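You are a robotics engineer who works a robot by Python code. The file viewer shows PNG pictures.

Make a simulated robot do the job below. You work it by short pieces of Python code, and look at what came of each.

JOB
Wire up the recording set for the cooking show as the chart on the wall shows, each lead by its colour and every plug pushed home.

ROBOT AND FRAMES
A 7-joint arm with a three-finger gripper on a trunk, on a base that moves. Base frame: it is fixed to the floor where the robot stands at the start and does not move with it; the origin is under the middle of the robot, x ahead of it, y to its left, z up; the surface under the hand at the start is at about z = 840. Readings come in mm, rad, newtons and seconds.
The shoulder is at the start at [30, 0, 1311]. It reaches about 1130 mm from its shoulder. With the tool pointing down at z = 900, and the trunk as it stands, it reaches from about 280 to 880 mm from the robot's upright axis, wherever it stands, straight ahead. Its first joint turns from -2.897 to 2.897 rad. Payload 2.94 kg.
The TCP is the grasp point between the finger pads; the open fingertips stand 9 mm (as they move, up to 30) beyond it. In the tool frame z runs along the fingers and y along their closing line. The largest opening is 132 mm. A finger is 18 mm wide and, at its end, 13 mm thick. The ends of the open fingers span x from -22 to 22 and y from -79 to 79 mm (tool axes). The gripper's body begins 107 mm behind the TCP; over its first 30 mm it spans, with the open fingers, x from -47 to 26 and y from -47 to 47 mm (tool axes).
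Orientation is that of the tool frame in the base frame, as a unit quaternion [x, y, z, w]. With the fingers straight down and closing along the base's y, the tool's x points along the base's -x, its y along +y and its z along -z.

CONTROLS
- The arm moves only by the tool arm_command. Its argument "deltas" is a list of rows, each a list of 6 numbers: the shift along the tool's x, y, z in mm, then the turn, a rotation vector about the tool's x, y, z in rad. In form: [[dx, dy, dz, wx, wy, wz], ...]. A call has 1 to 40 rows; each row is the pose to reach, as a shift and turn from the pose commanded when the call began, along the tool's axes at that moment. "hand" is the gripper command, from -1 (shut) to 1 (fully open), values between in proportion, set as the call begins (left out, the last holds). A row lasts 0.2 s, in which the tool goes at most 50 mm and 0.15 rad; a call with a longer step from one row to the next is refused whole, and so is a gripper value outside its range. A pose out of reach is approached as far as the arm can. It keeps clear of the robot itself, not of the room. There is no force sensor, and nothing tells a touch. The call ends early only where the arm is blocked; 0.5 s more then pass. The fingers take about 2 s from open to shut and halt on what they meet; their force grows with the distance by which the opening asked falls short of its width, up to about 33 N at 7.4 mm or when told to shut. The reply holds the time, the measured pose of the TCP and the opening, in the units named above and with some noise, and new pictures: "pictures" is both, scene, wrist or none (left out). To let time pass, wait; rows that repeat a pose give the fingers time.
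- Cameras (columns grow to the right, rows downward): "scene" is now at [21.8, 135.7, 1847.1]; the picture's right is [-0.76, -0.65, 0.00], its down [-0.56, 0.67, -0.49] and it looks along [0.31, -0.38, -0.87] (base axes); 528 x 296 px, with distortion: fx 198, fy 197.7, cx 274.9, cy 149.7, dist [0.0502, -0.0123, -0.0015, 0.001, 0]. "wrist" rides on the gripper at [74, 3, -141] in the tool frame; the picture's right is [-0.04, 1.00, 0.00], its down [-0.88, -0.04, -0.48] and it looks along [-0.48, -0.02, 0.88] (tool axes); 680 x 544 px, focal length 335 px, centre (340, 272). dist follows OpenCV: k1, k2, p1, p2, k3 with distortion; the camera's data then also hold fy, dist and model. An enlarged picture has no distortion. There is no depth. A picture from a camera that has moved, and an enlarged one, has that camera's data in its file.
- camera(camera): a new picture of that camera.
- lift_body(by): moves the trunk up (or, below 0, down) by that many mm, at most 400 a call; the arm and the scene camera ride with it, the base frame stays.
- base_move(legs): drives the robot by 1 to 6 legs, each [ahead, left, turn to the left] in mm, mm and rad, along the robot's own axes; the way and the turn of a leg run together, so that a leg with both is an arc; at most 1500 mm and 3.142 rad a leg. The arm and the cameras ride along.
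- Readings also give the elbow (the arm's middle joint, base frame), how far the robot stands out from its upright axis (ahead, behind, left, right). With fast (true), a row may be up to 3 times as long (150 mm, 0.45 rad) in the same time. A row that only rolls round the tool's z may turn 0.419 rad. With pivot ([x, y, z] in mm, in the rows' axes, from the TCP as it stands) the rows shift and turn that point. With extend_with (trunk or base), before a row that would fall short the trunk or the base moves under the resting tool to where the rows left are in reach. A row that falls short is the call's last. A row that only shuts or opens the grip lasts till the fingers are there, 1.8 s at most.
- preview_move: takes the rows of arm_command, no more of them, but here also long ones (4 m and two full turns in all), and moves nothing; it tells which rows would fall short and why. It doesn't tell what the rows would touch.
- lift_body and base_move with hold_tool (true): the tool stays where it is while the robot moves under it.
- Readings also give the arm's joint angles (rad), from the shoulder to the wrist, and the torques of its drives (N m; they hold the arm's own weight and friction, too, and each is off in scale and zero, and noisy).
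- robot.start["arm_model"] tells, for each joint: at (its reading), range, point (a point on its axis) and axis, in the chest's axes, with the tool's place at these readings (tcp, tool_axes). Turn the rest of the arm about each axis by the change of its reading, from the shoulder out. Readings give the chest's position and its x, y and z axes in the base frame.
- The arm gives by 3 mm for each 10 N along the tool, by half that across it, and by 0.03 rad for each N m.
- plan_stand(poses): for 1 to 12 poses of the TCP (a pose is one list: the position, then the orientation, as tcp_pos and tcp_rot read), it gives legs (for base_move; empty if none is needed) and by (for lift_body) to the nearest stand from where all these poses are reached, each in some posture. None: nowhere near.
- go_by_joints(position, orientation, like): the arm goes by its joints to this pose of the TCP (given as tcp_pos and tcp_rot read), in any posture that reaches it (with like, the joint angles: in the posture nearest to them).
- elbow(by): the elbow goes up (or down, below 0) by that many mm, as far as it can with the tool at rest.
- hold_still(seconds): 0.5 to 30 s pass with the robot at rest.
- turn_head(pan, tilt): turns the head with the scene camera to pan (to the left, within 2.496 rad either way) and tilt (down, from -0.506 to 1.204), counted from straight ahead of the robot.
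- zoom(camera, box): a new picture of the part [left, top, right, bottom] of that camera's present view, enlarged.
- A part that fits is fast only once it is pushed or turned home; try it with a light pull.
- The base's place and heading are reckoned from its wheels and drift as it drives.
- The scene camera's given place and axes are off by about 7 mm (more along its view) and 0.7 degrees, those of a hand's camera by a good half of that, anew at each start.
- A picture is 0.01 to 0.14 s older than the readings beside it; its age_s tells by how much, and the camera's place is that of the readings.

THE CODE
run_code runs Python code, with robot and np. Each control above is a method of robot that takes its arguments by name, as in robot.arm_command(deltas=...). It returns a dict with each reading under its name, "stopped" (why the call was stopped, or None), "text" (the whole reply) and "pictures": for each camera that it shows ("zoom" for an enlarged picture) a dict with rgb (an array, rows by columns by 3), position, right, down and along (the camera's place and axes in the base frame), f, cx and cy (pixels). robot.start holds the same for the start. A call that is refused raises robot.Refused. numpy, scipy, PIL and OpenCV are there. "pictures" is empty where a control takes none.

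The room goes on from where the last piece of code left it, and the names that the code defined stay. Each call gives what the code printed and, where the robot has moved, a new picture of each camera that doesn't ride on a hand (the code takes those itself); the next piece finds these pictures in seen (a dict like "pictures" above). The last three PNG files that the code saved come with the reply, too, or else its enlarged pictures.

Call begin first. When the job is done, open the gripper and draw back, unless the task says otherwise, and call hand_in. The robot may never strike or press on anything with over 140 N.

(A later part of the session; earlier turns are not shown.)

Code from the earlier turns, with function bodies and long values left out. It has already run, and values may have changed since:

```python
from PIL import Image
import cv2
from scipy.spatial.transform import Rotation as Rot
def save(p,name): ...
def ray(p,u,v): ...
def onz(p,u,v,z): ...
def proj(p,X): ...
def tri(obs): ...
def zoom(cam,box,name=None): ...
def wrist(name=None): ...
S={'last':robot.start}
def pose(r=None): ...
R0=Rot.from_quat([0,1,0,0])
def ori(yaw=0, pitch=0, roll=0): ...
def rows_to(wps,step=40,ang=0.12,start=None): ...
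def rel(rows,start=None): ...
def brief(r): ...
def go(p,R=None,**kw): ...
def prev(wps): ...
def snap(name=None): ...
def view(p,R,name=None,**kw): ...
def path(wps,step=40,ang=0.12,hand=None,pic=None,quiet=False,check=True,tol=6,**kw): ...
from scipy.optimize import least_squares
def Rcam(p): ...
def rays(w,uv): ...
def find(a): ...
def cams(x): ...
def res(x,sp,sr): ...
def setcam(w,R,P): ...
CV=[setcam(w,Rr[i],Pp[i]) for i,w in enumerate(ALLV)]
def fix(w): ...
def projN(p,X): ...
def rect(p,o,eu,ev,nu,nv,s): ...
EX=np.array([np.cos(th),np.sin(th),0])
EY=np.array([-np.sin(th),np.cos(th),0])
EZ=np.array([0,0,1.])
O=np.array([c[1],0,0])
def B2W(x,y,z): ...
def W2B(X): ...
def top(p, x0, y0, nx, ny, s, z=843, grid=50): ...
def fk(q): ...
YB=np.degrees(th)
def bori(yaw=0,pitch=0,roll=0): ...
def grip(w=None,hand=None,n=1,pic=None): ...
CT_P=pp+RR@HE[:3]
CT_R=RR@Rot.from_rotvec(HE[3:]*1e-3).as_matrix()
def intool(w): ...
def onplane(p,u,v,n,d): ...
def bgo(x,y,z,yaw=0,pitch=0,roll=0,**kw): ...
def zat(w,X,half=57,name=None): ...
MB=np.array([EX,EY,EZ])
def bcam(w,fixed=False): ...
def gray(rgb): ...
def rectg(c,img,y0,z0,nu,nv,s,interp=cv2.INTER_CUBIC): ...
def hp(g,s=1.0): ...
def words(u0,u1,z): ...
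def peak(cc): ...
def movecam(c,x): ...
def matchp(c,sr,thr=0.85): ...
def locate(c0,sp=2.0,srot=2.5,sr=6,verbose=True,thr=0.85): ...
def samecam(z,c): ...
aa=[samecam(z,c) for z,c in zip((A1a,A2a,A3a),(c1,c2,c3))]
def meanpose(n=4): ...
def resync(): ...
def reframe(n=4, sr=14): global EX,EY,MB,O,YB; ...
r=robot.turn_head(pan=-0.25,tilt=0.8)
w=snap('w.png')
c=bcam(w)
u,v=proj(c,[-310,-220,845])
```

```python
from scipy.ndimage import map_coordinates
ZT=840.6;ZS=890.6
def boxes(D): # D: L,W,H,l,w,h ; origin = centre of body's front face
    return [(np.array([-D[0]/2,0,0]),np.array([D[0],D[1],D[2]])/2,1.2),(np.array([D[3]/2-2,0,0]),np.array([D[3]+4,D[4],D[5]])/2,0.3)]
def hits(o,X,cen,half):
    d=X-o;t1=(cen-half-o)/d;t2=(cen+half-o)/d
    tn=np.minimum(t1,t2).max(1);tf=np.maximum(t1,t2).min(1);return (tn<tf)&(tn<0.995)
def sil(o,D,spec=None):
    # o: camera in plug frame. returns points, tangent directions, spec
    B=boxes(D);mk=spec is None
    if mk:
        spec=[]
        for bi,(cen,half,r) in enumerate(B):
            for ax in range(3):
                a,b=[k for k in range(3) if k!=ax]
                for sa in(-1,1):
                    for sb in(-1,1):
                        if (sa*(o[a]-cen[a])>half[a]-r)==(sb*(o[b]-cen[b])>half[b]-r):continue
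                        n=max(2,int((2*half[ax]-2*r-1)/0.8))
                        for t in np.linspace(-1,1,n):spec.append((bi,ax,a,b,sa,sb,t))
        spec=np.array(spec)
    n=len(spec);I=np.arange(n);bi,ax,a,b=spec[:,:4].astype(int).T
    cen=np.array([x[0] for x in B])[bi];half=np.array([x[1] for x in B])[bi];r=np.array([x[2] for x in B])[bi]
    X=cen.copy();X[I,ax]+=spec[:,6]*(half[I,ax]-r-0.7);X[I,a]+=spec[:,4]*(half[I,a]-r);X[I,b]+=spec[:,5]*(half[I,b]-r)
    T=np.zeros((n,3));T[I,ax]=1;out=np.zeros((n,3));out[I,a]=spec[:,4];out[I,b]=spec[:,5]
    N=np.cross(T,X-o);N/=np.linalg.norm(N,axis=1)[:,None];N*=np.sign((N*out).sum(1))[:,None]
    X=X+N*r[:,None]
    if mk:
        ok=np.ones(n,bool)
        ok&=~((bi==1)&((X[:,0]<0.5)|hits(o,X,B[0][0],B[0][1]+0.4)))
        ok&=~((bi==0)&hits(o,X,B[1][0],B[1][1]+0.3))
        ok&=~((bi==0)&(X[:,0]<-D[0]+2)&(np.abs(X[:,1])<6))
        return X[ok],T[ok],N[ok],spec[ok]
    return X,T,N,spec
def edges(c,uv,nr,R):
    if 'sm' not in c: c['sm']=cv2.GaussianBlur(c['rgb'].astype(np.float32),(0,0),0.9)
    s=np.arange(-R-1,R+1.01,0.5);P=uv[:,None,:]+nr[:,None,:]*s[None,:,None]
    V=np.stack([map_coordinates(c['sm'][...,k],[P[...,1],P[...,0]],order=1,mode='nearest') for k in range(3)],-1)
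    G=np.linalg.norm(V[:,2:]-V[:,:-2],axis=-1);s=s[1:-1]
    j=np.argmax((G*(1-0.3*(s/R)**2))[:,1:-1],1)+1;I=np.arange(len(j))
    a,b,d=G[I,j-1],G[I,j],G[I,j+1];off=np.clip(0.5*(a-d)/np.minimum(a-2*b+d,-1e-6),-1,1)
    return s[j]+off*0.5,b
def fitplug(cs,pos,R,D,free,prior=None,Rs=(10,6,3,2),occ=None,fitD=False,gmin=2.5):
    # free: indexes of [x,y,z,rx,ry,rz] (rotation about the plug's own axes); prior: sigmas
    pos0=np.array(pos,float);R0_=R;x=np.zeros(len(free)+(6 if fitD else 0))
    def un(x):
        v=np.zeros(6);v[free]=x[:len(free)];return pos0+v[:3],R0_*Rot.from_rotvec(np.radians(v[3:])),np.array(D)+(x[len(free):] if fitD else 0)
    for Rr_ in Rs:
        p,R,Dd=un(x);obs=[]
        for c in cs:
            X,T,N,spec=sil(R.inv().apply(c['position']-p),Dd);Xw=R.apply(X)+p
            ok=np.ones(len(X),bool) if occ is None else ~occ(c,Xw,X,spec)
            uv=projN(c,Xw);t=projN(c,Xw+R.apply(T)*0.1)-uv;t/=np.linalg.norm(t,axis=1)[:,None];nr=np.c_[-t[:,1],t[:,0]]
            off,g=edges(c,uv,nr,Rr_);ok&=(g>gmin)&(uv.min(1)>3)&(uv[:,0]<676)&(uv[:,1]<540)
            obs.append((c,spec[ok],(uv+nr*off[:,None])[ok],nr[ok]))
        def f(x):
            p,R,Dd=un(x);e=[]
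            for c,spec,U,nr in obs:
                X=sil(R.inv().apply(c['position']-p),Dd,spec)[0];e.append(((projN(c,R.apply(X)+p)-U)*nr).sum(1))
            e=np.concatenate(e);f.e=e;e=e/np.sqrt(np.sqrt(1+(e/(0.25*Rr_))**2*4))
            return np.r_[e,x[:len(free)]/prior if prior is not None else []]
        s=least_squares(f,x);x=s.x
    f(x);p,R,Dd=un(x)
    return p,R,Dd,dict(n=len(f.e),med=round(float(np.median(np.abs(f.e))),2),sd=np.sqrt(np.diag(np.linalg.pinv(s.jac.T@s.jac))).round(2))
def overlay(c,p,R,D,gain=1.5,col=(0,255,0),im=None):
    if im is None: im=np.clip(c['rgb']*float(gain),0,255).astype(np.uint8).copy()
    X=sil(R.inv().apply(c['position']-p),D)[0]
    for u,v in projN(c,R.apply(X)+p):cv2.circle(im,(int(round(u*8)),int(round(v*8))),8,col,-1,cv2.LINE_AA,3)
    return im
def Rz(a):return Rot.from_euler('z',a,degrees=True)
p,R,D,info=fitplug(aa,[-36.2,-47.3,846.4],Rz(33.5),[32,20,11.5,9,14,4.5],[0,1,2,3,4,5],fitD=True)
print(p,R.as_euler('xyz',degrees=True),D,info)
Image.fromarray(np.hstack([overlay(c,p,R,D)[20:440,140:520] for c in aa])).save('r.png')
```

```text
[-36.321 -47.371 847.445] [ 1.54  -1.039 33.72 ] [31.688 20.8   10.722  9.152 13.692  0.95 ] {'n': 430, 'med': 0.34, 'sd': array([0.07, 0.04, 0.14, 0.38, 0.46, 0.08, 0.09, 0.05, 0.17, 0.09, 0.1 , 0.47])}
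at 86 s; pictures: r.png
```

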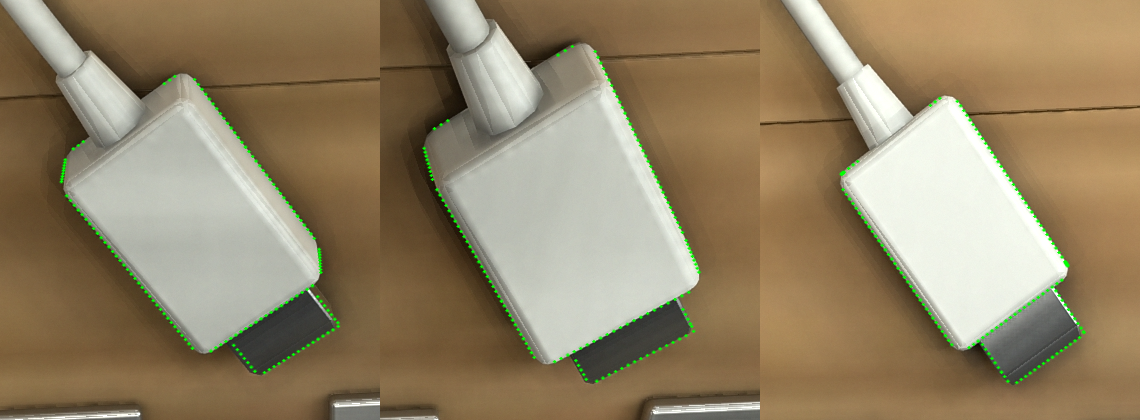

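```python
DH=[32,21,11,9,13.9,4.45]
def tool_of(c):
    R=Rcam(c)@CT_R.T; return c['position']-R@CT_P,Rot.from_matrix(R)
def ypr(R):
    e=(R*R0.inv()).as_euler('yxz',degrees=True);return np.round([e[2],-e[0],e[1]],2)
def cmdb(): return W2B(S['cmd'][0]),Rot.from_matrix(MB)*S['cmd'][1]
def see(verbose=False,name=None,wait=0.5):
    if wait: S['last']=robot.hold_still(seconds=wait)
    w=snap(name);c0=bcam(w);c,x=locate(c0,verbose=verbose)
    if c is None: print('(no sight fix)');c=c0
    S['cam']=c;return c
bgo(-200,-200,1000,0,0);grip(24)
bgo(-85,-205,900,0,0)
for z in (876,873,872,871,870,869,868,867):
    bgo(-85,-205,z,0,0,quiet=True,step=10);c=see();p,R=tool_of(c)
    print(z,'seen',p,ypr(R),'read',W2B(S['last']['tcp_pos']),S['last']['width'],S['last']['joint torques'][1:4])
    if z<872 and p[2]-z>e0+1.2:break
    if z==873:e0=p[2]-z
save(c,'w.png')
bgo(-85,-205,900,0,0)
```

```text
t 87.8 tcp [ 575.2 -212.   997.6] yaw/pitch/roll [ 4.01  0.23 -0.01] w 131.7 err [ 2.472 -0.937 -2.4  ] stop None
t 91.6 tcp [ 689.4 -206.9  898.8] yaw/pitch/roll [ 4.13 -0.12 -0.11] w 24.7 err [ 1.596  1.43  -1.2  ] stop None
876 seen [ -83.068 -204.381  876.101] [ 0.3   0.07 -0.02] read [ -82.587 -204.832  875.8  ] 24.7 [-32.11, -22.99, -11.71]
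873 seen [ -83.399 -204.37   873.503] [ 0.3   0.04 -0.03] read [ -82.315 -205.251  873.6  ] 24.7 [-31.31, -22.82, -12.21]
872 seen [ -83.712 -204.37   872.011] [ 0.31  0.09 -0.03] read [ -82.8   -205.018  871.6  ] 24.7 [-32.04, -22.7, -12.15]
871 seen [ -82.931 -204.674  871.401] [ 0.3   0.11 -0.03] read [ -82.587 -204.832  870.4  ] 24.7 [-32.06, -22.62, -11.81]
870 seen [ -83.096 -204.665  870.691] [ 0.3   0.08 -0.03] read [ -83.113 -205.197  870.7  ] 24.7 [-32.51, -22.95, -11.94]
869 seen [ -83.236 -204.704  869.615] [0.32 0.02 0.03] read [ -82.547 -204.233  868.8  ] 24.1 [-30.28, -22.1, -11.25]
868 seen [ -83.235 -204.693  869.607] [0.32 0.02 0.02] read [ -82.547 -204.233  868.8  ] 24.1 [-31.03, -22.43, -11.39]
867 seen [ -83.246 -204.697  869.599] [0.31 0.04 0.03] read [ -82.547 -204.233  868.8  ] 24.1 [-29.53, -21.41, -10.82]
t 100.5 tcp [ 688.7 -208.1  899.6] yaw/pitch/roll [ 4.13  0.22 -0.12] w 24.3 err [ 0.896  0.23  -0.4  ] stop None
at 101 s; pictures: scene, w.png
```

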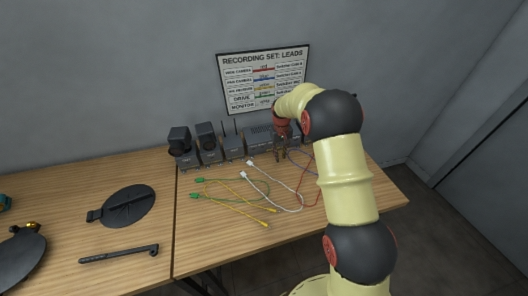

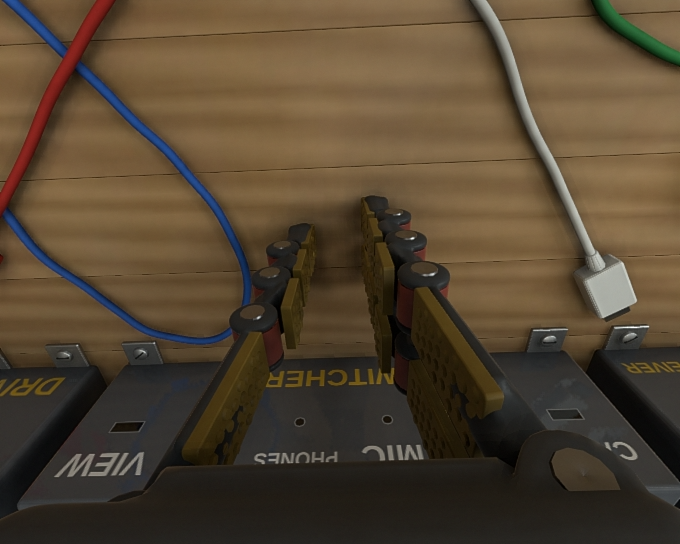

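```python
ZT=841.1;ZTIP=28.5
RB=lambda R: Rot.from_matrix(MB.T)*R   # bench -> world rotation
def gob(p,R,**kw): return go(B2W(*p),RB(R),**kw)
def grasp_pose(p,head,pitch=5,back=24,clear=1.0,side=0):
    R=ori(head,pitch);tip=np.array([p[0],p[1],ZT+clear+22*np.sin(np.radians(abs(pitch)))])+Rz(head).apply([-back,side,0])
    return tip-R.apply([0,0,ZTIP]),R
def zsee(c,X,half=57,name=None): return samecam(zat(c,X,half,name),c)
def fingerocc(w):
    def occ(c,Xw,X,spec):
        p,R=tool_of(c);Xt=R.inv().apply(Xw-p);o=CT_P;bad=np.zeros(len(X),bool)
        for cen,half in [([0,-w/2-14,-30],[10,14.3,59]),([0,w/2+14,-30],[23,14.3,59])]:
            d=Xt-o;t1=(np.array(cen)-half-o)/d;t2=(np.array(cen)+half-o)/d
            tn=np.minimum(t1,t2).max(1);tf=np.maximum(t1,t2).min(1);bad|=(tn<tf)
        return bad
    return occ
def tablefit(p,head,D=DH,name='r.png',Rs=(40,20,10,5,3,2),free=[0,1,5],usefix=True):
    S['last']=robot.hold_still(seconds=0.5);c=bcam(snap())
    if usefix:
        c2,x=locate(c,verbose=False)
        if c2 is not None:c=c2
    S['cam']=c
    p=np.array([p[0],p[1],ZT+D[2]/2]);z=zsee(c,p+Rz(head).apply([-12,0,0]));S['z']=z
    p,R,_,info=fitplug([z],p,Rz(head),D,free,Rs=Rs,occ=fingerocc(S['last']['width']))
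    print('plug',p,R.as_euler('xyz',degrees=True),info);Image.fromarray(overlay(z,p,R,D)).save(name)
    return p,R.as_euler('xyz',degrees=True)[2]
bgo(-85,-205,960,0,0);grip(40)
g,Rg=grasp_pose([-61,-423],-45)
gob(g+[0,0,90],Rg);gob(g+[0,0,45],Rg);print(S['last']['joint angles'])
p,h=tablefit([-61,-423],-45);save(S['cam'],'w.png')
```

```text
t 101.4 tcp [ 689.3 -208.7  958.3] yaw/pitch/roll [ 4.13  0.11 -0.12] w 24.3 err [ 1.496 -0.37  -1.7  ] stop None
t 104.5 tcp [ 708.5 -406.6  962.4] yaw/pitch/roll [-40.89   5.11   0.07] w 40.2 err [ 2.055  0.199 -0.009] stop None
t 106.0 tcp [ 709.8 -407.1  918.5] yaw/pitch/roll [-40.9    5.     0.03] w 40.2 err [ 3.355 -0.301  1.091] stop None
[0.288, 0.572, 0.209, 1.332, -0.042, 0.941, 0.45]
plug [ -61.672 -423.005  846.6  ] [  0.      0.    -48.137] {'n': 93, 'med': 0.28, 'sd': array([0.05, 0.05, 0.15])}
at 107 s; pictures: scene, r.png, w.png
```

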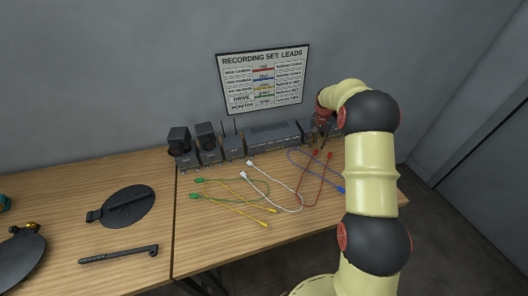

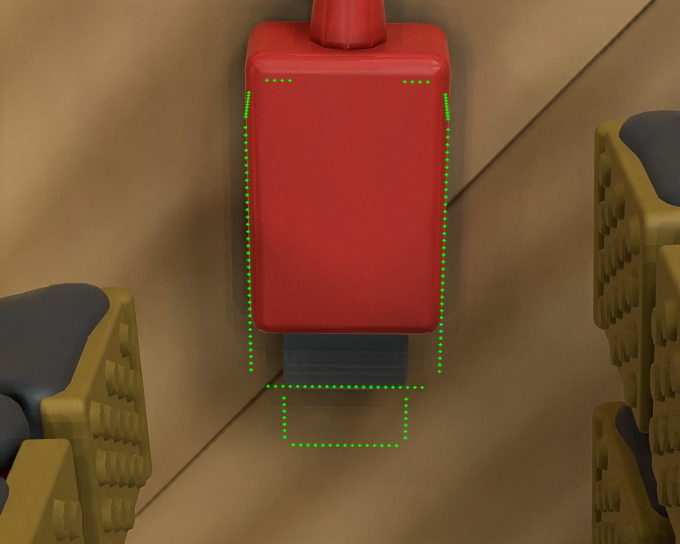

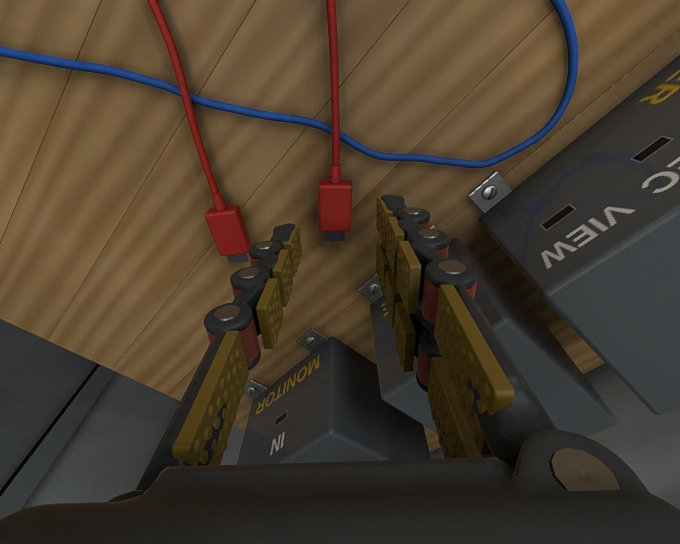

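```python
def coarse(c,p,head,D,occ,rng=12,arng=10):
    sm=cv2.GaussianBlur(c['rgb'].astype(np.float32),(0,0),3);gx=np.gradient(sm,axis=1);gy=np.gradient(sm,axis=0);best=(-1,)
    for da in np.arange(-arng,arng+.1,2):
        R=Rz(head+da);X,T,N,spec=sil(R.inv().apply(c['position']-p),D);Xw=R.apply(X)+p
        uv=projN(c,Xw);t=projN(c,Xw+R.apply(T)*0.1)-uv;t/=np.linalg.norm(t,axis=1)[:,None];nr=np.c_[-t[:,1],t[:,0]]
        dx,dy=np.meshgrid(np.arange(-rng,rng+.1,.5),np.arange(-rng,rng+.1,.5));dd=np.c_[dx.ravel(),dy.ravel(),0*dx.ravel()]
        U=np.round(projN(c,Xw[None]+dd[:,None])).astype(int);ins=(U[...,0]>=0)&(U[...,0]<680)&(U[...,1]>=0)&(U[...,1]<544)
        u=np.clip(U[...,0],0,679);v=np.clip(U[...,1],0,543)
        G=np.sqrt(np.linalg.norm(gx[v,u]*nr[None,:,:1]+gy[v,u]*nr[None,:,1:],axis=-1))*ins
        sc=G[:,spec[:,1]==0].mean(1)*G[:,spec[:,1]==1].mean(1);k=sc.argmax()
        if sc[k]>best[0]:best=(sc[k],p+dd[k],head+da)
    return best[1],best[2]
def sight(wait=0.5,verbose=False):
    if wait:S['last']=robot.hold_still(seconds=wait)
    c=bcam(snap());c2,x=locate(c,verbose=verbose);S['fixed']=c2 is not None
    S['cam']=c2 if c2 is not None else c
    return S['cam']
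def tablefit(p,head,D=DH,name='r.png',free=[0,1,5],rng=12,arng=10,prior=None):
    c=sight()
    p=np.array([p[0],p[1],ZT+D[2]/2]);z=zsee(c,p+Rz(head).apply([-12,0,0]),57 if rng<8 else 70);S['z']=z;occ=fingerocc(S['last']['width'])
    p,head=coarse(z,p,head,D,occ,rng,arng)
    p,R,_,info=fitplug([z],p,Rz(head),D,free,Rs=(8,5,3,2),occ=occ,prior=prior)
    print('plug',p,R.as_euler('xyz',degrees=True),info,'sight' if S['fixed'] else 'readings')
    if name:Image.fromarray(overlay(z,p,R,D)).save(name)
    S['plugR']=R
    return p,R.as_euler('xyz',degrees=True)[2]
def nudge(dp=(0,0,0),dR=None,**kw):
    p,R=cmdb();kw.setdefault('quiet',True);return gob(p+np.array(dp),R if dR is None else dR*R,**kw)
def servo(p,R,tol=0.5,n=4,verbose=True):
    for i in range(n+1):
        pm,Rm=tool_of(sight());e=p-pm;er=R*Rm.inv()
        if verbose:print(' servo',i,'err',e.round(2),np.degrees(er.as_rotvec()).round(2),S['fixed'])
        if (np.abs(e).max()<tol and er.magnitude()<0.008) or i==n:break
        assert np.linalg.norm(e)<10
        nudge(e*(1 if i==0 else 0.7),er if er.magnitude()>0.005 else None)
    return e
p,h=tablefit([-61,-423],-45)
g,Rg=grasp_pose(p,h)
gob(g+[0,0,16],Rg);servo(g+[0,0,16],Rg)
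p,h=tablefit(p,h,name='r2.png',rng=3,arng=2)
```

```text
plug [ -66.09  -418.067  846.6  ] [  0.      0.    -48.146] {'n': 132, 'med': 0.34, 'sd': array([0.04, 0.05, 0.11])} sight
t 107.9 tcp [ 705.1 -402.1  889. ] yaw/pitch/roll [-44.08   5.11   0.21] w 40.2 err [ 3.079 -0.949  0.591] stop None
 servo 0 err [-2.41 -0.3   0.22] [-0.09  0.2  -0.22] True
 servo 1 err [-0.23 -0.49  0.04] [-0.08  0.24 -0.2 ] True
plug [ -65.919 -418.121  846.6  ] [  0.      0.    -48.244] {'n': 128, 'med': 0.38, 'sd': array([0.03, 0.03, 0.09])} sight
at 110 s; pictures: scene, r.png, r2.png
```

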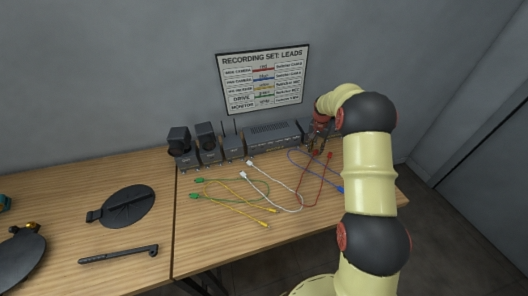

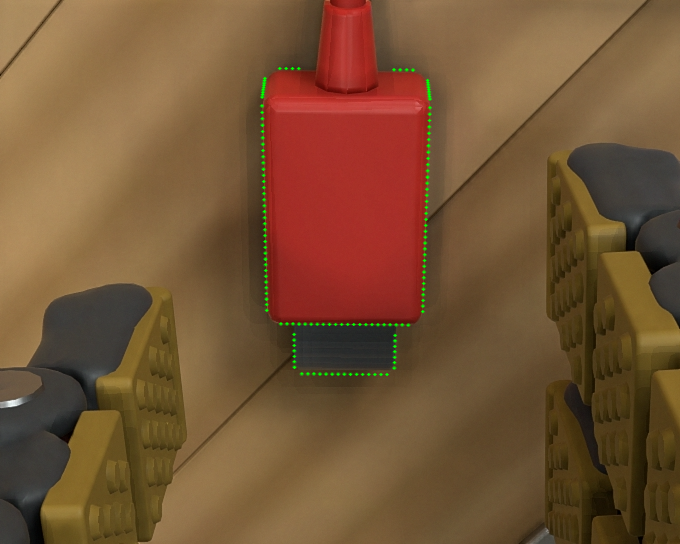

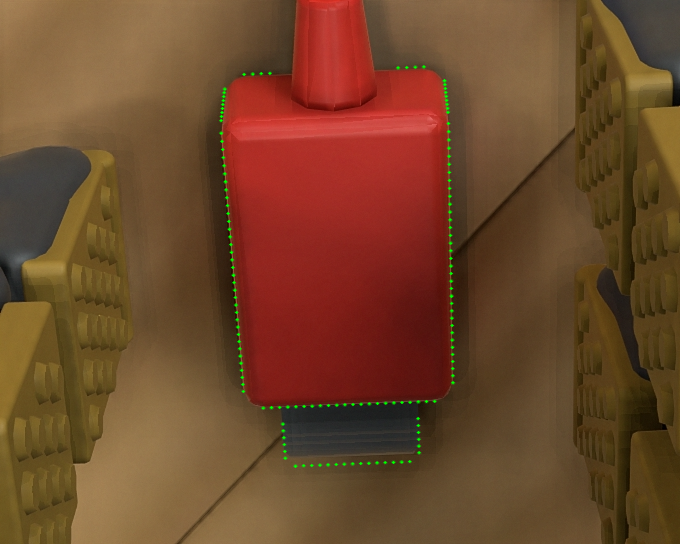

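```python
nudge([0,0,-12]);servo(g+[0,0,4],Rg,n=2);nudge([0,0,-4]);print(tool_of(sight())[0]-g)
grip(26);r=grip(hand=-1);r=robot.hold_still(seconds=1);S['last']=r;brief(r)
c=sight();print(tool_of(c)[0]-g,ypr(tool_of(c)[1]))
HBOX=[283,202,397,293]
G0=samecam(zoom('wrist',HBOX,'z1.png'),c)
nudge([0,0,30]);c=sight();G1=samecam(zoom('wrist',HBOX,'z2.png'),c);brief(S['last'])
```

```text
servo 0 err [-0.05 -0.07  0.06] [-0.1   0.2  -0.23] True
[0.849 0.856 2.662]
t 115.3 tcp [ 704.5 -400.9  875.2] yaw/pitch/roll [-44.34   4.9    0.14] w 20.8 err [4.867 0.717 2.571] stop None
[1.088 0.947 2.345] [-48.09   4.85   0.11]
t 117.1 tcp [ 702.2 -402.9  903. ] yaw/pitch/roll [-44.2    4.98  -0.08] w 20.8 err [ 2.567 -1.283  0.371] stop None
at 117 s; pictures: scene, z1.png, z2.png
```

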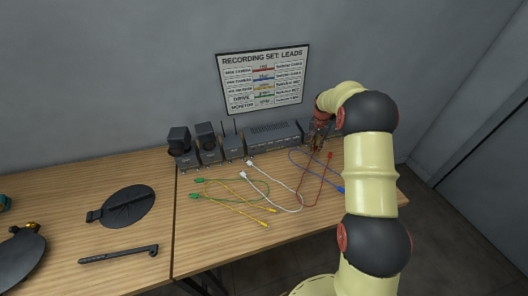

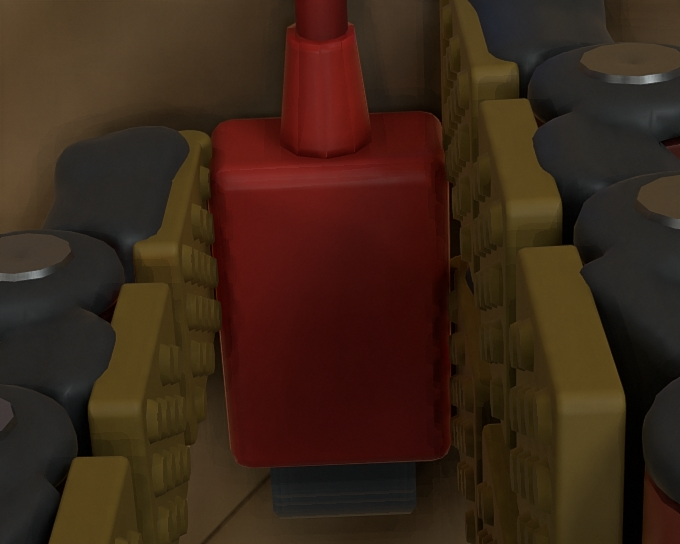

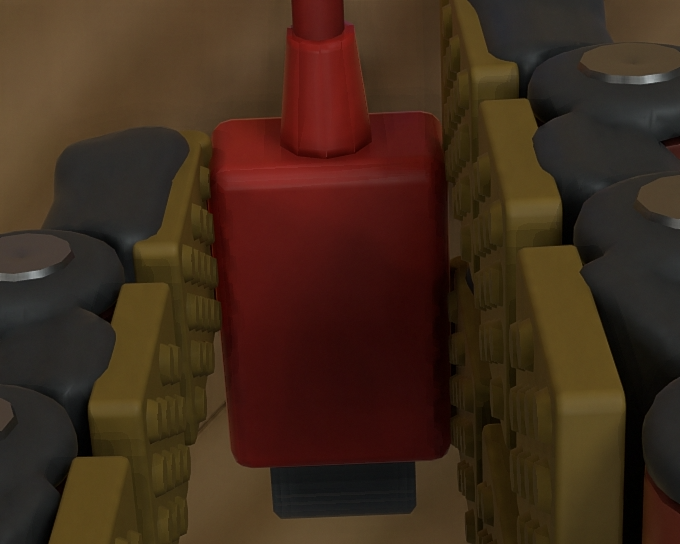

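```python
c=bcam(CV[11],True);print('right edge',onz(c,0,130,ZT),onz(c,120,245,ZT));c=bcam(CV[0],True);print('front edge',onz(c,0,57,ZT),onz(c,300,12,ZT),'right',onz(c,0,150,ZT),onz(c,60,275,ZT))
def bpath(L,**kw): return path([(B2W(*l[:3]),bori(*l[3:])) for l in L],**kw)
bpath([(-110,-385,1000,-48,5),(-220,-340,1090,-60,5),(-330,-330,1130,-75,5)],step=25)
def scene(box=(170,130,410,265),name='s.png'): return zoom('scene',box,name)
r=robot.turn_head(pan=-0.2,tilt=0.85)
scene();w=snap('w.png')
```

```text
right edge [-124.577 -668.578  841.1  ] [  41.841 -681.066  841.1  ]
front edge [-442.683 -599.073  841.1  ] [-445.266 -208.876  841.1  ] right [-336.144 -665.811  841.1  ] [-130.855 -683.851  841.1  ]
t 121.4 tcp [ 451.3 -351.2 1129.9] yaw/pitch/roll [-70.84   5.05   0.22] w 20.8 err [-0.45  -1.702 -0.1  ] stop None
at 122 s; pictures: scene, s.png, w.png
```

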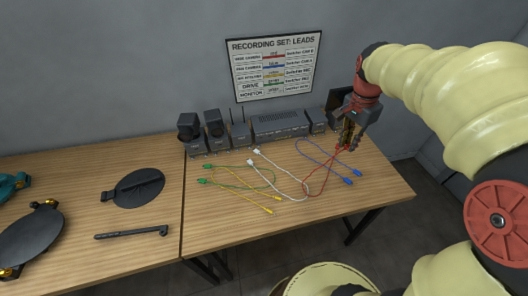

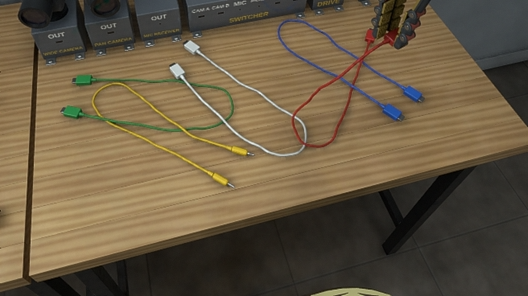

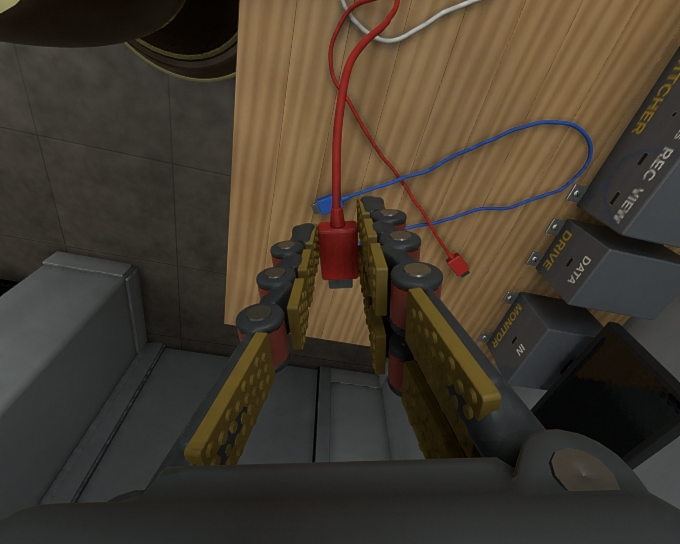

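```python
bpath([(-375,-450,1090,-85,5),(-390,-540,1000,-90,5),(-390,-590,920,-90,5)],step=20)
scene((230,130,440,248));w=snap('w.png')
```

```text
t 127.4 tcp [ 412.2 -613.8  917.2] yaw/pitch/roll [-86.09   4.88   0.32] w 20.8 err [ 2.857 -0.86  -2.8  ] stop None
at 127 s; pictures: scene, s.png, w.png
```

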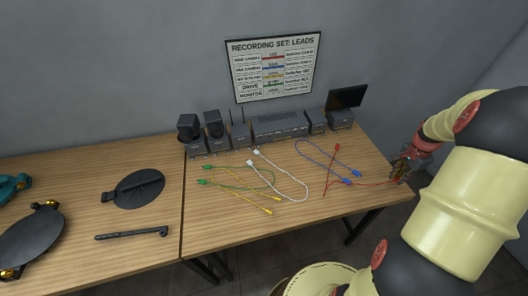

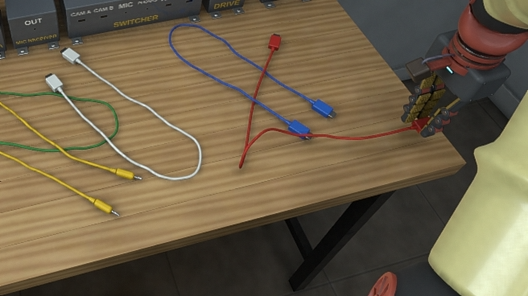

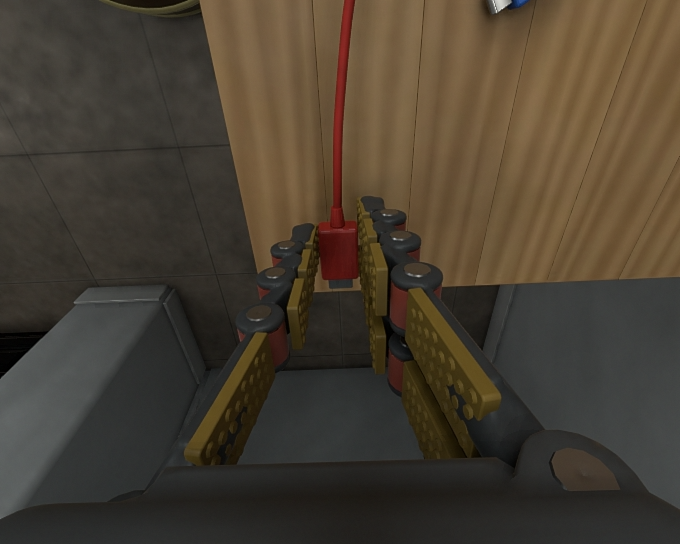

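```python
bpath([(-386,-585,885,-90,5)],step=15);print(W2B(meanpose(1)[0]))
bpath([(-386,-585,876,-90,5)],step=5);print(W2B(meanpose(1)[0]))
grip(30);robot.hold_still(seconds=1);w=snap('w1.png')
grip(40);bpath([(-386,-585,960,-90,5)],step=20);w=snap('w.png')
bpath([(-300,-440,1050,-90,0)]);w=snap('w2.png')
```

```text
t 128.5 tcp [ 415.5 -609.3  882.7] yaw/pitch/roll [-86.09   4.88   0.32] w 20.8 err [ 2.502 -1.617 -2.3  ] stop None
[-383.22  -586.908  883.4  ]
t 129.8 tcp [ 416.3 -609.6  875.3] yaw/pitch/roll [-86.09   4.88   0.32] w 20.8 err [ 3.302 -1.917 -0.7  ] stop None
[-382.941 -587.228  875.3  ]
t 135.1 tcp [ 416.2 -609.6  958.8] yaw/pitch/roll [-86.09   4.88   0.32] w 39.9 err [ 3.202 -1.917 -1.2  ] stop None
t 136.6 tcp [ 492.1 -457.6 1048.8] yaw/pitch/roll [-86.03   0.25   0.23] w 39.9 err [ 3.032 -0.365 -1.2  ] stop None
at 137 s; pictures: scene, w1.png, w.png, w2.png
```

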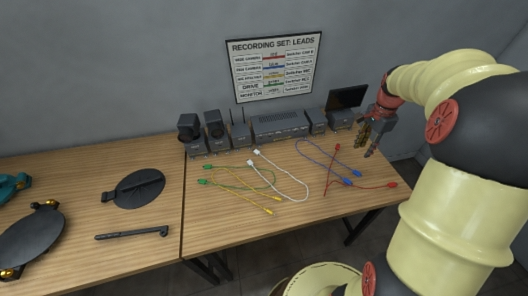

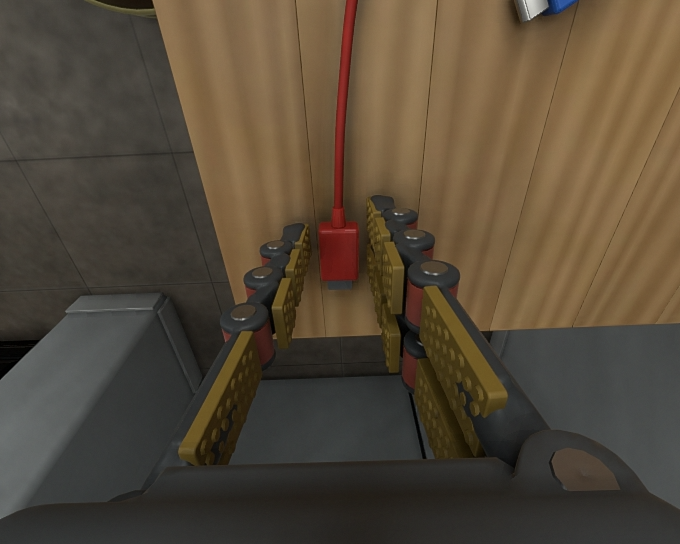

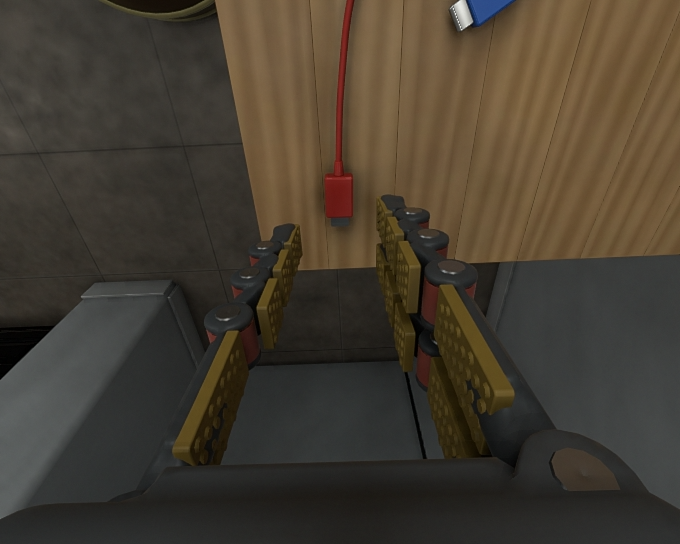

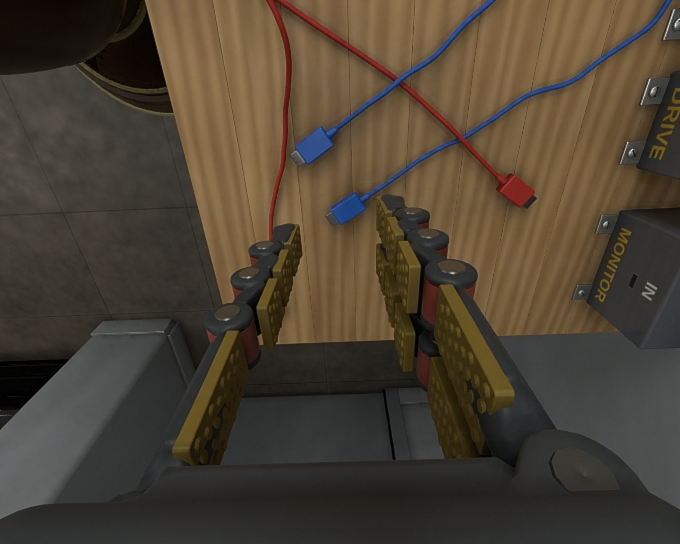

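```python
c=bcam(w);a=onz(c,527,199,ZT+9);b=onz(c,506,181,ZT+9);print(a,b,np.degrees(np.arctan2(*(a-b)[1::-1])))
resync()
def hover(p,h,D=DH,pitch=5,back=24,w=38,via=1000):
    g,Rg=grasp_pose(p,h,pitch,back)
    grip(w);gob([g[0],g[1],via],Rg,quiet=True);gob(g+[0,0,45],Rg)
    p,h=tablefit(p,h,D);g,Rg=grasp_pose(p,h,pitch,back)
    gob(g+[0,0,18],Rg,quiet=True,step=20);servo(g+[0,0,18],Rg,n=2)
    p,h=tablefit(p,h,D,rng=3,arng=2);g,Rg=grasp_pose(p,h,pitch,back)
    # footprint of the fingers on the bench
    c=S['cam'];im=np.clip(c['rgb']*1.4,0,255).astype(np.uint8).copy()
    for x0,x1,s in((-9,9,-1),(-22,-4,1),(4,22,1)):
        Q=np.array([g+Rg.apply([x,s*y,ZTIP]) for x,y in((x0,w/2),(x1,w/2),(x1,w/2+13),(x0,w/2+13))]);Q[:,2]=ZT+3
        cv2.polylines(im,[projN(c,Q).round().astype(np.int32)],True,(0,255,255),1)
    Image.fromarray(im).save('w.png')
    S['grasp']=(g,Rg,p,h);return p,h
p,h=hover(a,np.degrees(np.arctan2(*(a-b)[1::-1])))
```

```text
[-105.534 -478.625  850.1  ] [-130.675 -459.153  850.1  ] -37.75801540013166
t 143.7 tcp [ 664.8 -468.2  916.7] yaw/pitch/roll [-34.11   5.12   0.13] w 38.0 err [ 1.092 -0.258 -0.709] stop None
plug [-105.217 -477.065  846.6  ] [  0.      0.    -36.138] {'n': 142, 'med': 0.31, 'sd': array([0.04, 0.04, 0.11])} sight
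 servo 0 err [ 1.37 -0.63 -0.54] [-0.33 -0.07  0.01] True
 servo 1 err [ 0.61  0.43 -0.7 ] [ 0.2   0.24 -0.01] True
 servo 2 err [ 0.11 -0.16  0.15] [ 0.02 -0.32 -0.  ] True
plug [-105.116 -477.118  846.6  ] [  0.      0.    -36.079] {'n': 131, 'med': 0.34, 'sd': array([0.03, 0.03, 0.09])} sight
at 149 s; pictures: scene, r.png, w.png
```

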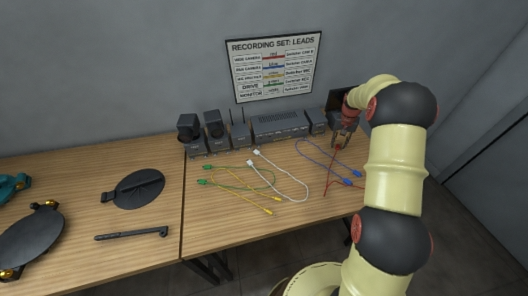

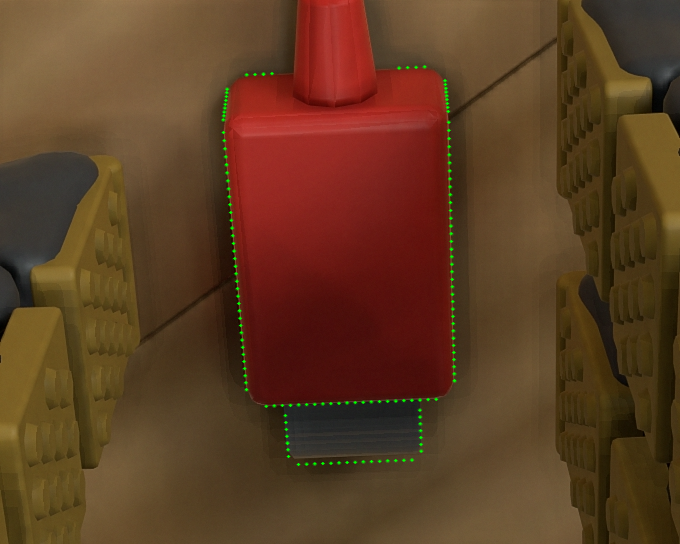

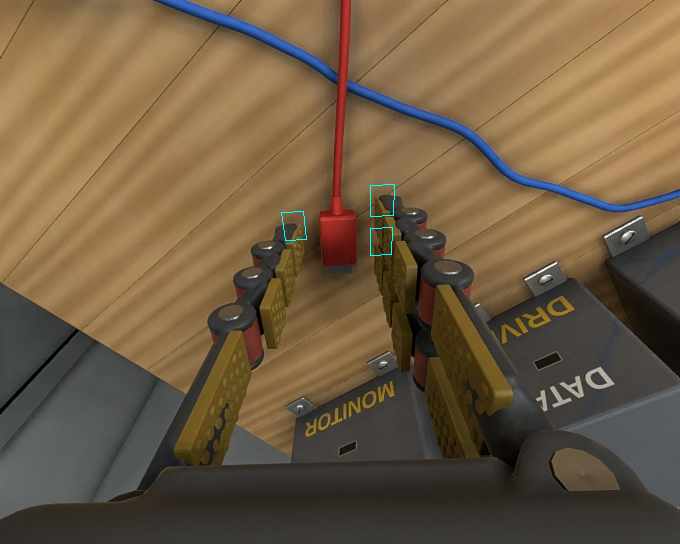

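```python
def take(pre=27,lift=25):
    g,Rg,p,h=S['grasp']
    pm,Rm=tool_of(S['cam']);nudge(g+[0,0,5]-pm,Rg*Rm.inv(),step=10);grip(pre)
    e=servo(g+[0,0,5],Rg,n=2,verbose=False);nudge(np.array([0,0,-5])+e*0.7);pm,Rm=tool_of(sight());print('before closing',pm-g,ypr(Rm))
    grip(hand=-1);c=sight(1.0);pm,Rm=tool_of(c);print('closed',pm-g,ypr(Rm),S['last']['width'])
    S['g0']=samecam(zoom('wrist',HBOX,'z1.png'),c)
    nudge([0,0,lift],step=10);c=sight();S['g1']=samecam(zoom('wrist',HBOX,'z2.png'),c);print('lifted',S['last']['width'])
HBOX=[283,210,397,301]
take(lift=12)
bpath([(-150,-510,885,-48,5),(-178,-565,885,-58,5)],step=12)
w=snap('w.png')
```

```text
before closing [ 0.517  0.388 -0.337] [-36.18   5.05  -0.05]
closed [-0.274  0.065 -0.462] [-36.12   5.01   0.06] 20.6
lifted 20.6
t 159.4 tcp [ 617.9 -573.7  884.8] yaw/pitch/roll [-54.05   4.72   0.09] w 21.1 err [-1.286  0.062 -0.2  ] stop None
at 159 s; pictures: scene, z1.png, z2.png, w.png
```

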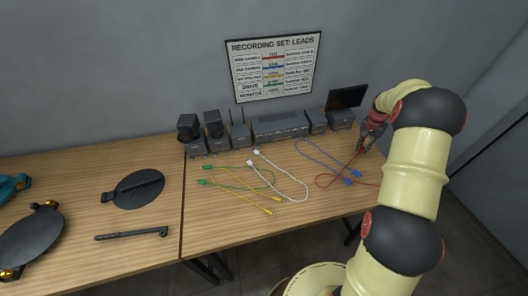

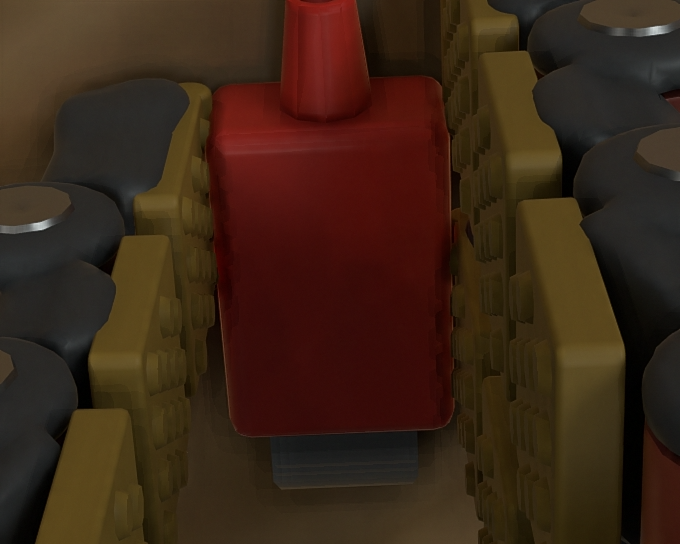

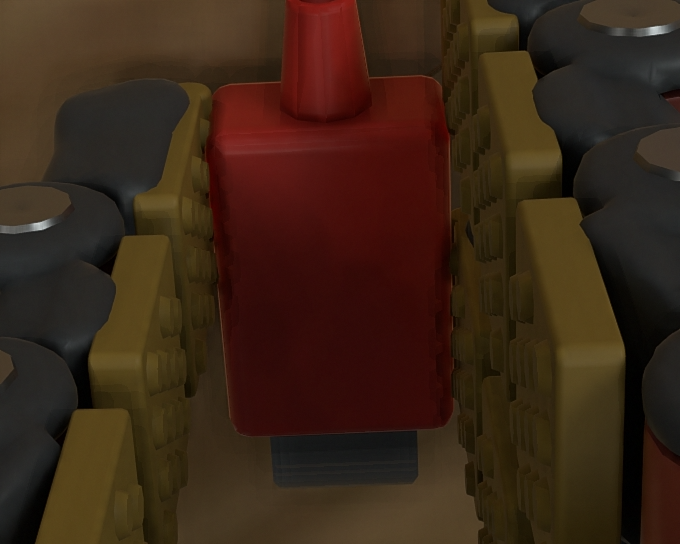

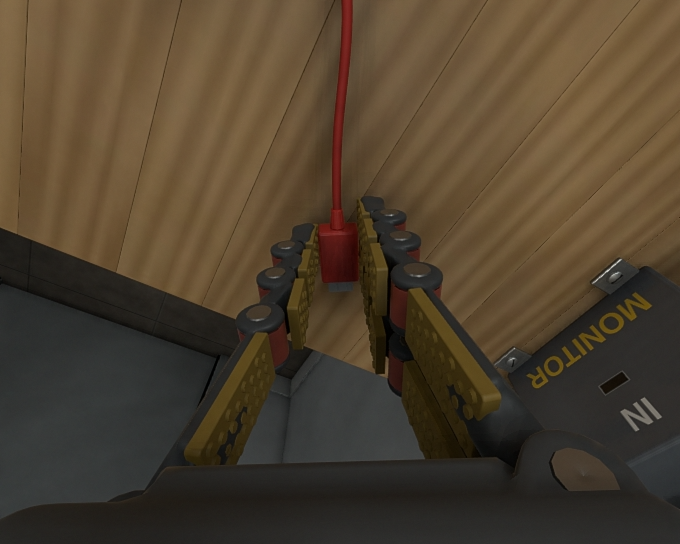

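```python
def put(x,y,h,pitch=5,z=872.3,w=36,up=980):
    bpath([(x,y,z+10,h,pitch)],step=12,quiet=True);e=np.array([x,y,z+10])-tool_of(sight())[0];print('put err',e)
    nudge([0,0,-10+e[2]],step=4);grip(26);robot.hold_still(seconds=0.6);grip(w);nudge([0,0,30],step=10);nudge([0,0,up-z-30])
put(-195,-578,-64)
def survey(y=-300,x=-300,name='r.png',z=1150):
    grip(hand=1);bpath([(x,y,z,0,0)],quiet=True);c=sight();im=rect(c,[30,320,843],[0,-1,0],[-1,0,0],1300,640,1.3).copy()
    for x in range(-450,1,50):
        v=int(round((30-x)*1.3));cv2.line(im,(0,v),(8,v),(0,255,255),1);cv2.putText(im,str(x),(10,v+4),0,0.4,(0,255,255),1)
    for y in range(-650,301,50):
        u=int(round((320-y)*1.3));cv2.line(im,(u,0),(u,8),(0,255,255),1);cv2.putText(im,str(y),(u-14,20),0,0.4,(0,255,255),1)
    Image.fromarray(im).save(name);return c
c=survey(-280,-180,z=1200)
```

```text
put err [ 1.872 -0.269 -0.264]
at 173 s; pictures: scene, r.png
```

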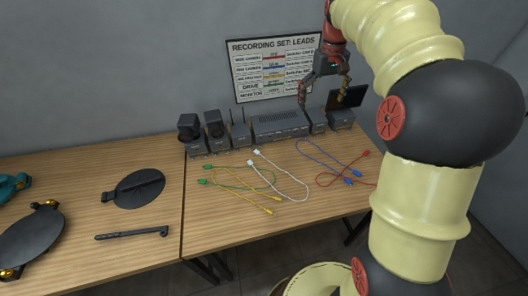

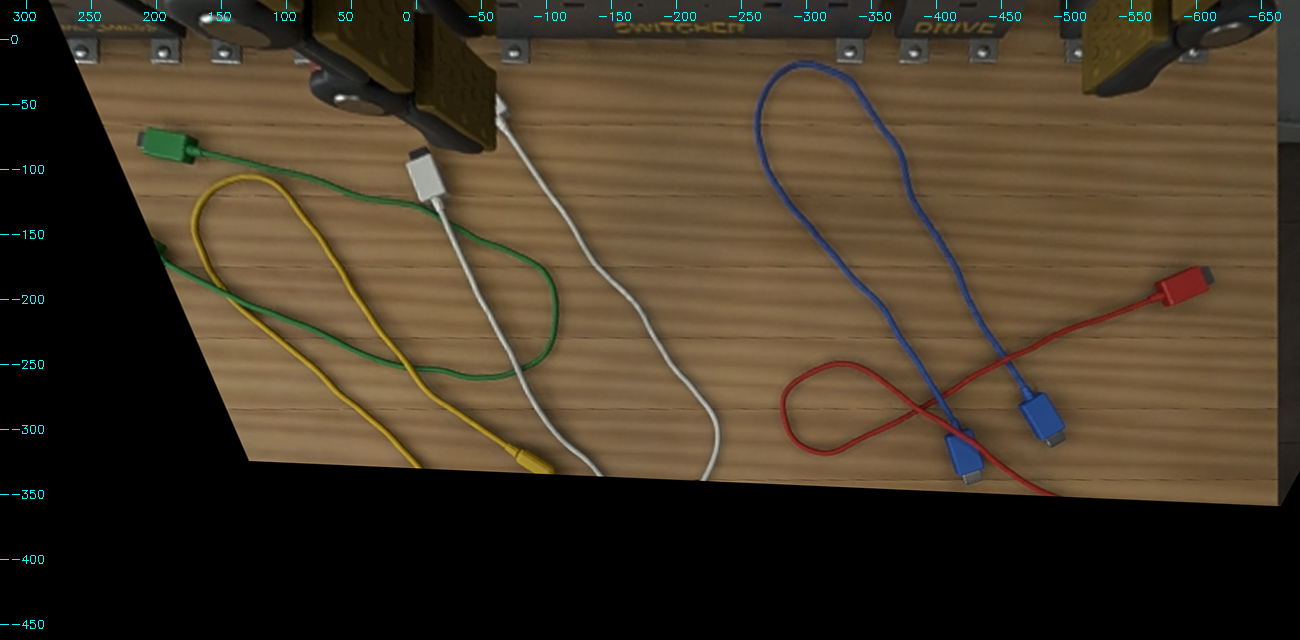

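```python
bpath([(-330,-470,1050,0,0),(-345,-490,900,0,30)]);c=sight();print(c['position'])
Ba=zsee(c,[-295,-484,846],57,'z1.png')
bpath([(-345,-490,960,0,20),(-300,-430,960,-60,20),(-310,-470,915,-60,30)]);c=sight();print(c['position'])
Bb=zsee(c,[-295,-484,846],57,'z2.png')
bpath([(-310,-450,1000,-60,10),(-250,-300,1020,0,5)])
```

```text
t 177.2 tcp [ 445.6 -511.1  900.2] yaw/pitch/roll [ 3.48 30.05  0.13] w 131.7 err [-1.927 -0.956  0.2  ] stop None
[-474.769 -485.184  986.174]
t 181.5 tcp [ 480.7 -487.5  915.6] yaw/pitch/roll [-56.17  30.27   0.13] w 131.7 err [-0.405  0.339  0.6  ] stop None
[-373.573 -355.684  999.25 ]
t 185.7 tcp [ 527.9 -314.4 1019.7] yaw/pitch/roll [3.8  5.17 0.17] w 131.7 err [-1.655 -0.206 -0.3  ] stop None
at 186 s; pictures: scene, z1.png, z2.png
```

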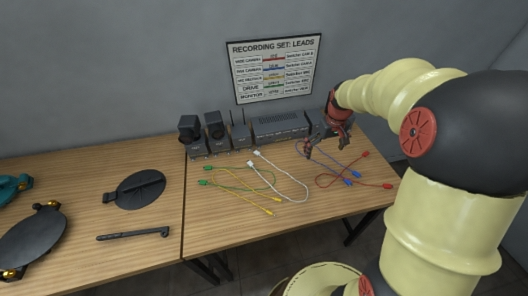

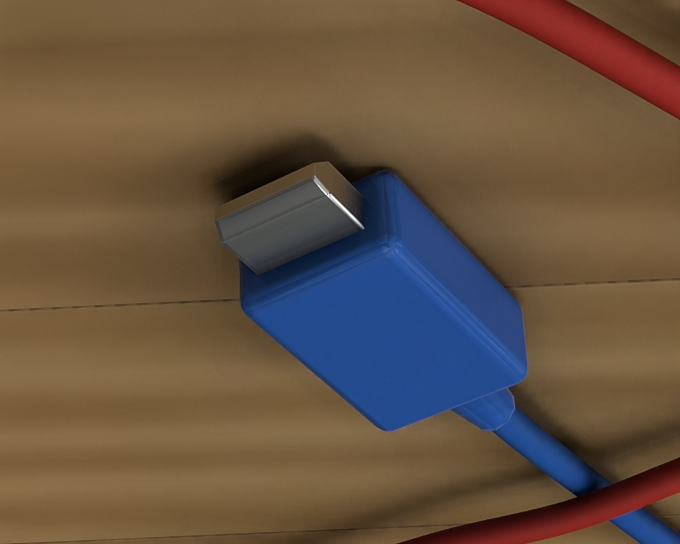

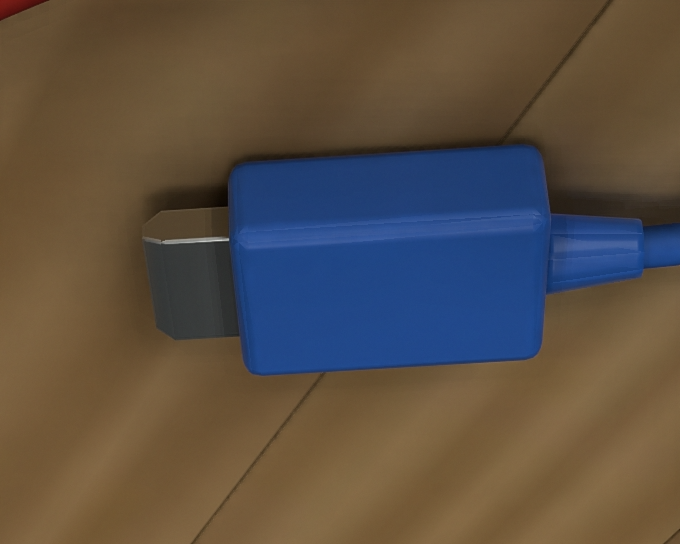

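```python
def boxes(D):
    return [(np.array([-D[0]/2,0,0]),np.array([D[0],D[1],D[2]])/2,1.2),
            (np.array([(D[3]-2)/2-2,0,0]),np.array([D[3]+2,D[4],D[5]])/2,0.25),
            (np.array([D[3]-2,0,0]),np.array([4,D[4]-1.4,D[5]-2.2])/2,0.1)]
_sil0=sil
def sil(o,D,spec=None):
    if spec is not None:return _sil0(o,D,spec)
    X,T,N,sp=_sil0(o,D);B=boxes(D)
    ok=(sp[:,0]==0)|((sp[:,0]==1)&(sp[:,1]==0))|((sp[:,0]==2)&(sp[:,1]==1)&(X[:,0]>D[3]-1)&~hits(o,X,B[0][0],B[0][1]+0.4))
    return X[ok],T[ok],N[ok],sp[ok]
DH=[32,21,11,9,14,4.5]
p,R,D,info=fitplug(aa,[-36.3,-47.35,846.8],Rz(33.7),DH,[0,1,2,3,4,5],Rs=(6,3,2),fitD=True);print(p,R.as_euler('xyz',degrees=True),D,info)
p,R,D,info=fitplug(aa,[-36.3,-47.35,846.8],Rz(33.7),DH,[0,1,2,5],Rs=(6,3,2));print(p,R.as_euler('xyz',degrees=True),D,info)
ims=[overlay(c,p,R,D)[20:440,140:520] for c in aa]
z=S['g0'];g,Rg,p0,h0=S['grasp']
for fr in ([0,1,5],[0,1,2,5],[0,1,2,4,5]):
    p,R,D,info=fitplug([z],p0,Rz(h0),DH,fr,Rs=(10,6,3,2));print(p,R.as_euler('xyz',degrees=True),info)
ims.append(overlay(z,p,R,D,2.5)[70:490,140:520])
Image.fromarray(np.hstack(ims)).save('r.png')
```

```text
[-36.324 -47.359 847.427] [ 1.688 -1.016 33.765] [31.681 20.785 10.722  9.134 13.656  2.982] {'n': 410, 'med': 0.33, 'sd': array([0.07, 0.04, 0.14, 0.39, 0.45, 0.08, 0.09, 0.05, 0.17, 0.1 , 0.11, 0.48])}
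[-36.103 -47.29  846.738] [ 0.    0.   33.62] [32.  21.  11.   9.  14.   4.5] {'n': 419, 'med': 0.52, 'sd': array([0.04, 0.03, 0.07, 0.07])}
[-104.903 -476.985  846.6  ] [  0.      0.    -36.203] {'n': 138, 'med': 0.37, 'sd': array([0.03, 0.03, 0.08])}
[-104.54  -477.291  845.899] [  0.      0.    -36.371] {'n': 140, 'med': 0.47, 'sd': array([0.1 , 0.09, 0.2 , 0.09])}
[-104.752 -477.12   846.243] [ -0.001   0.516 -36.269] {'n': 140, 'med': 0.32, 'sd': array([0.11, 0.1 , 0.2 , 0.23, 0.09])}
at 186 s; pictures: r.png
```

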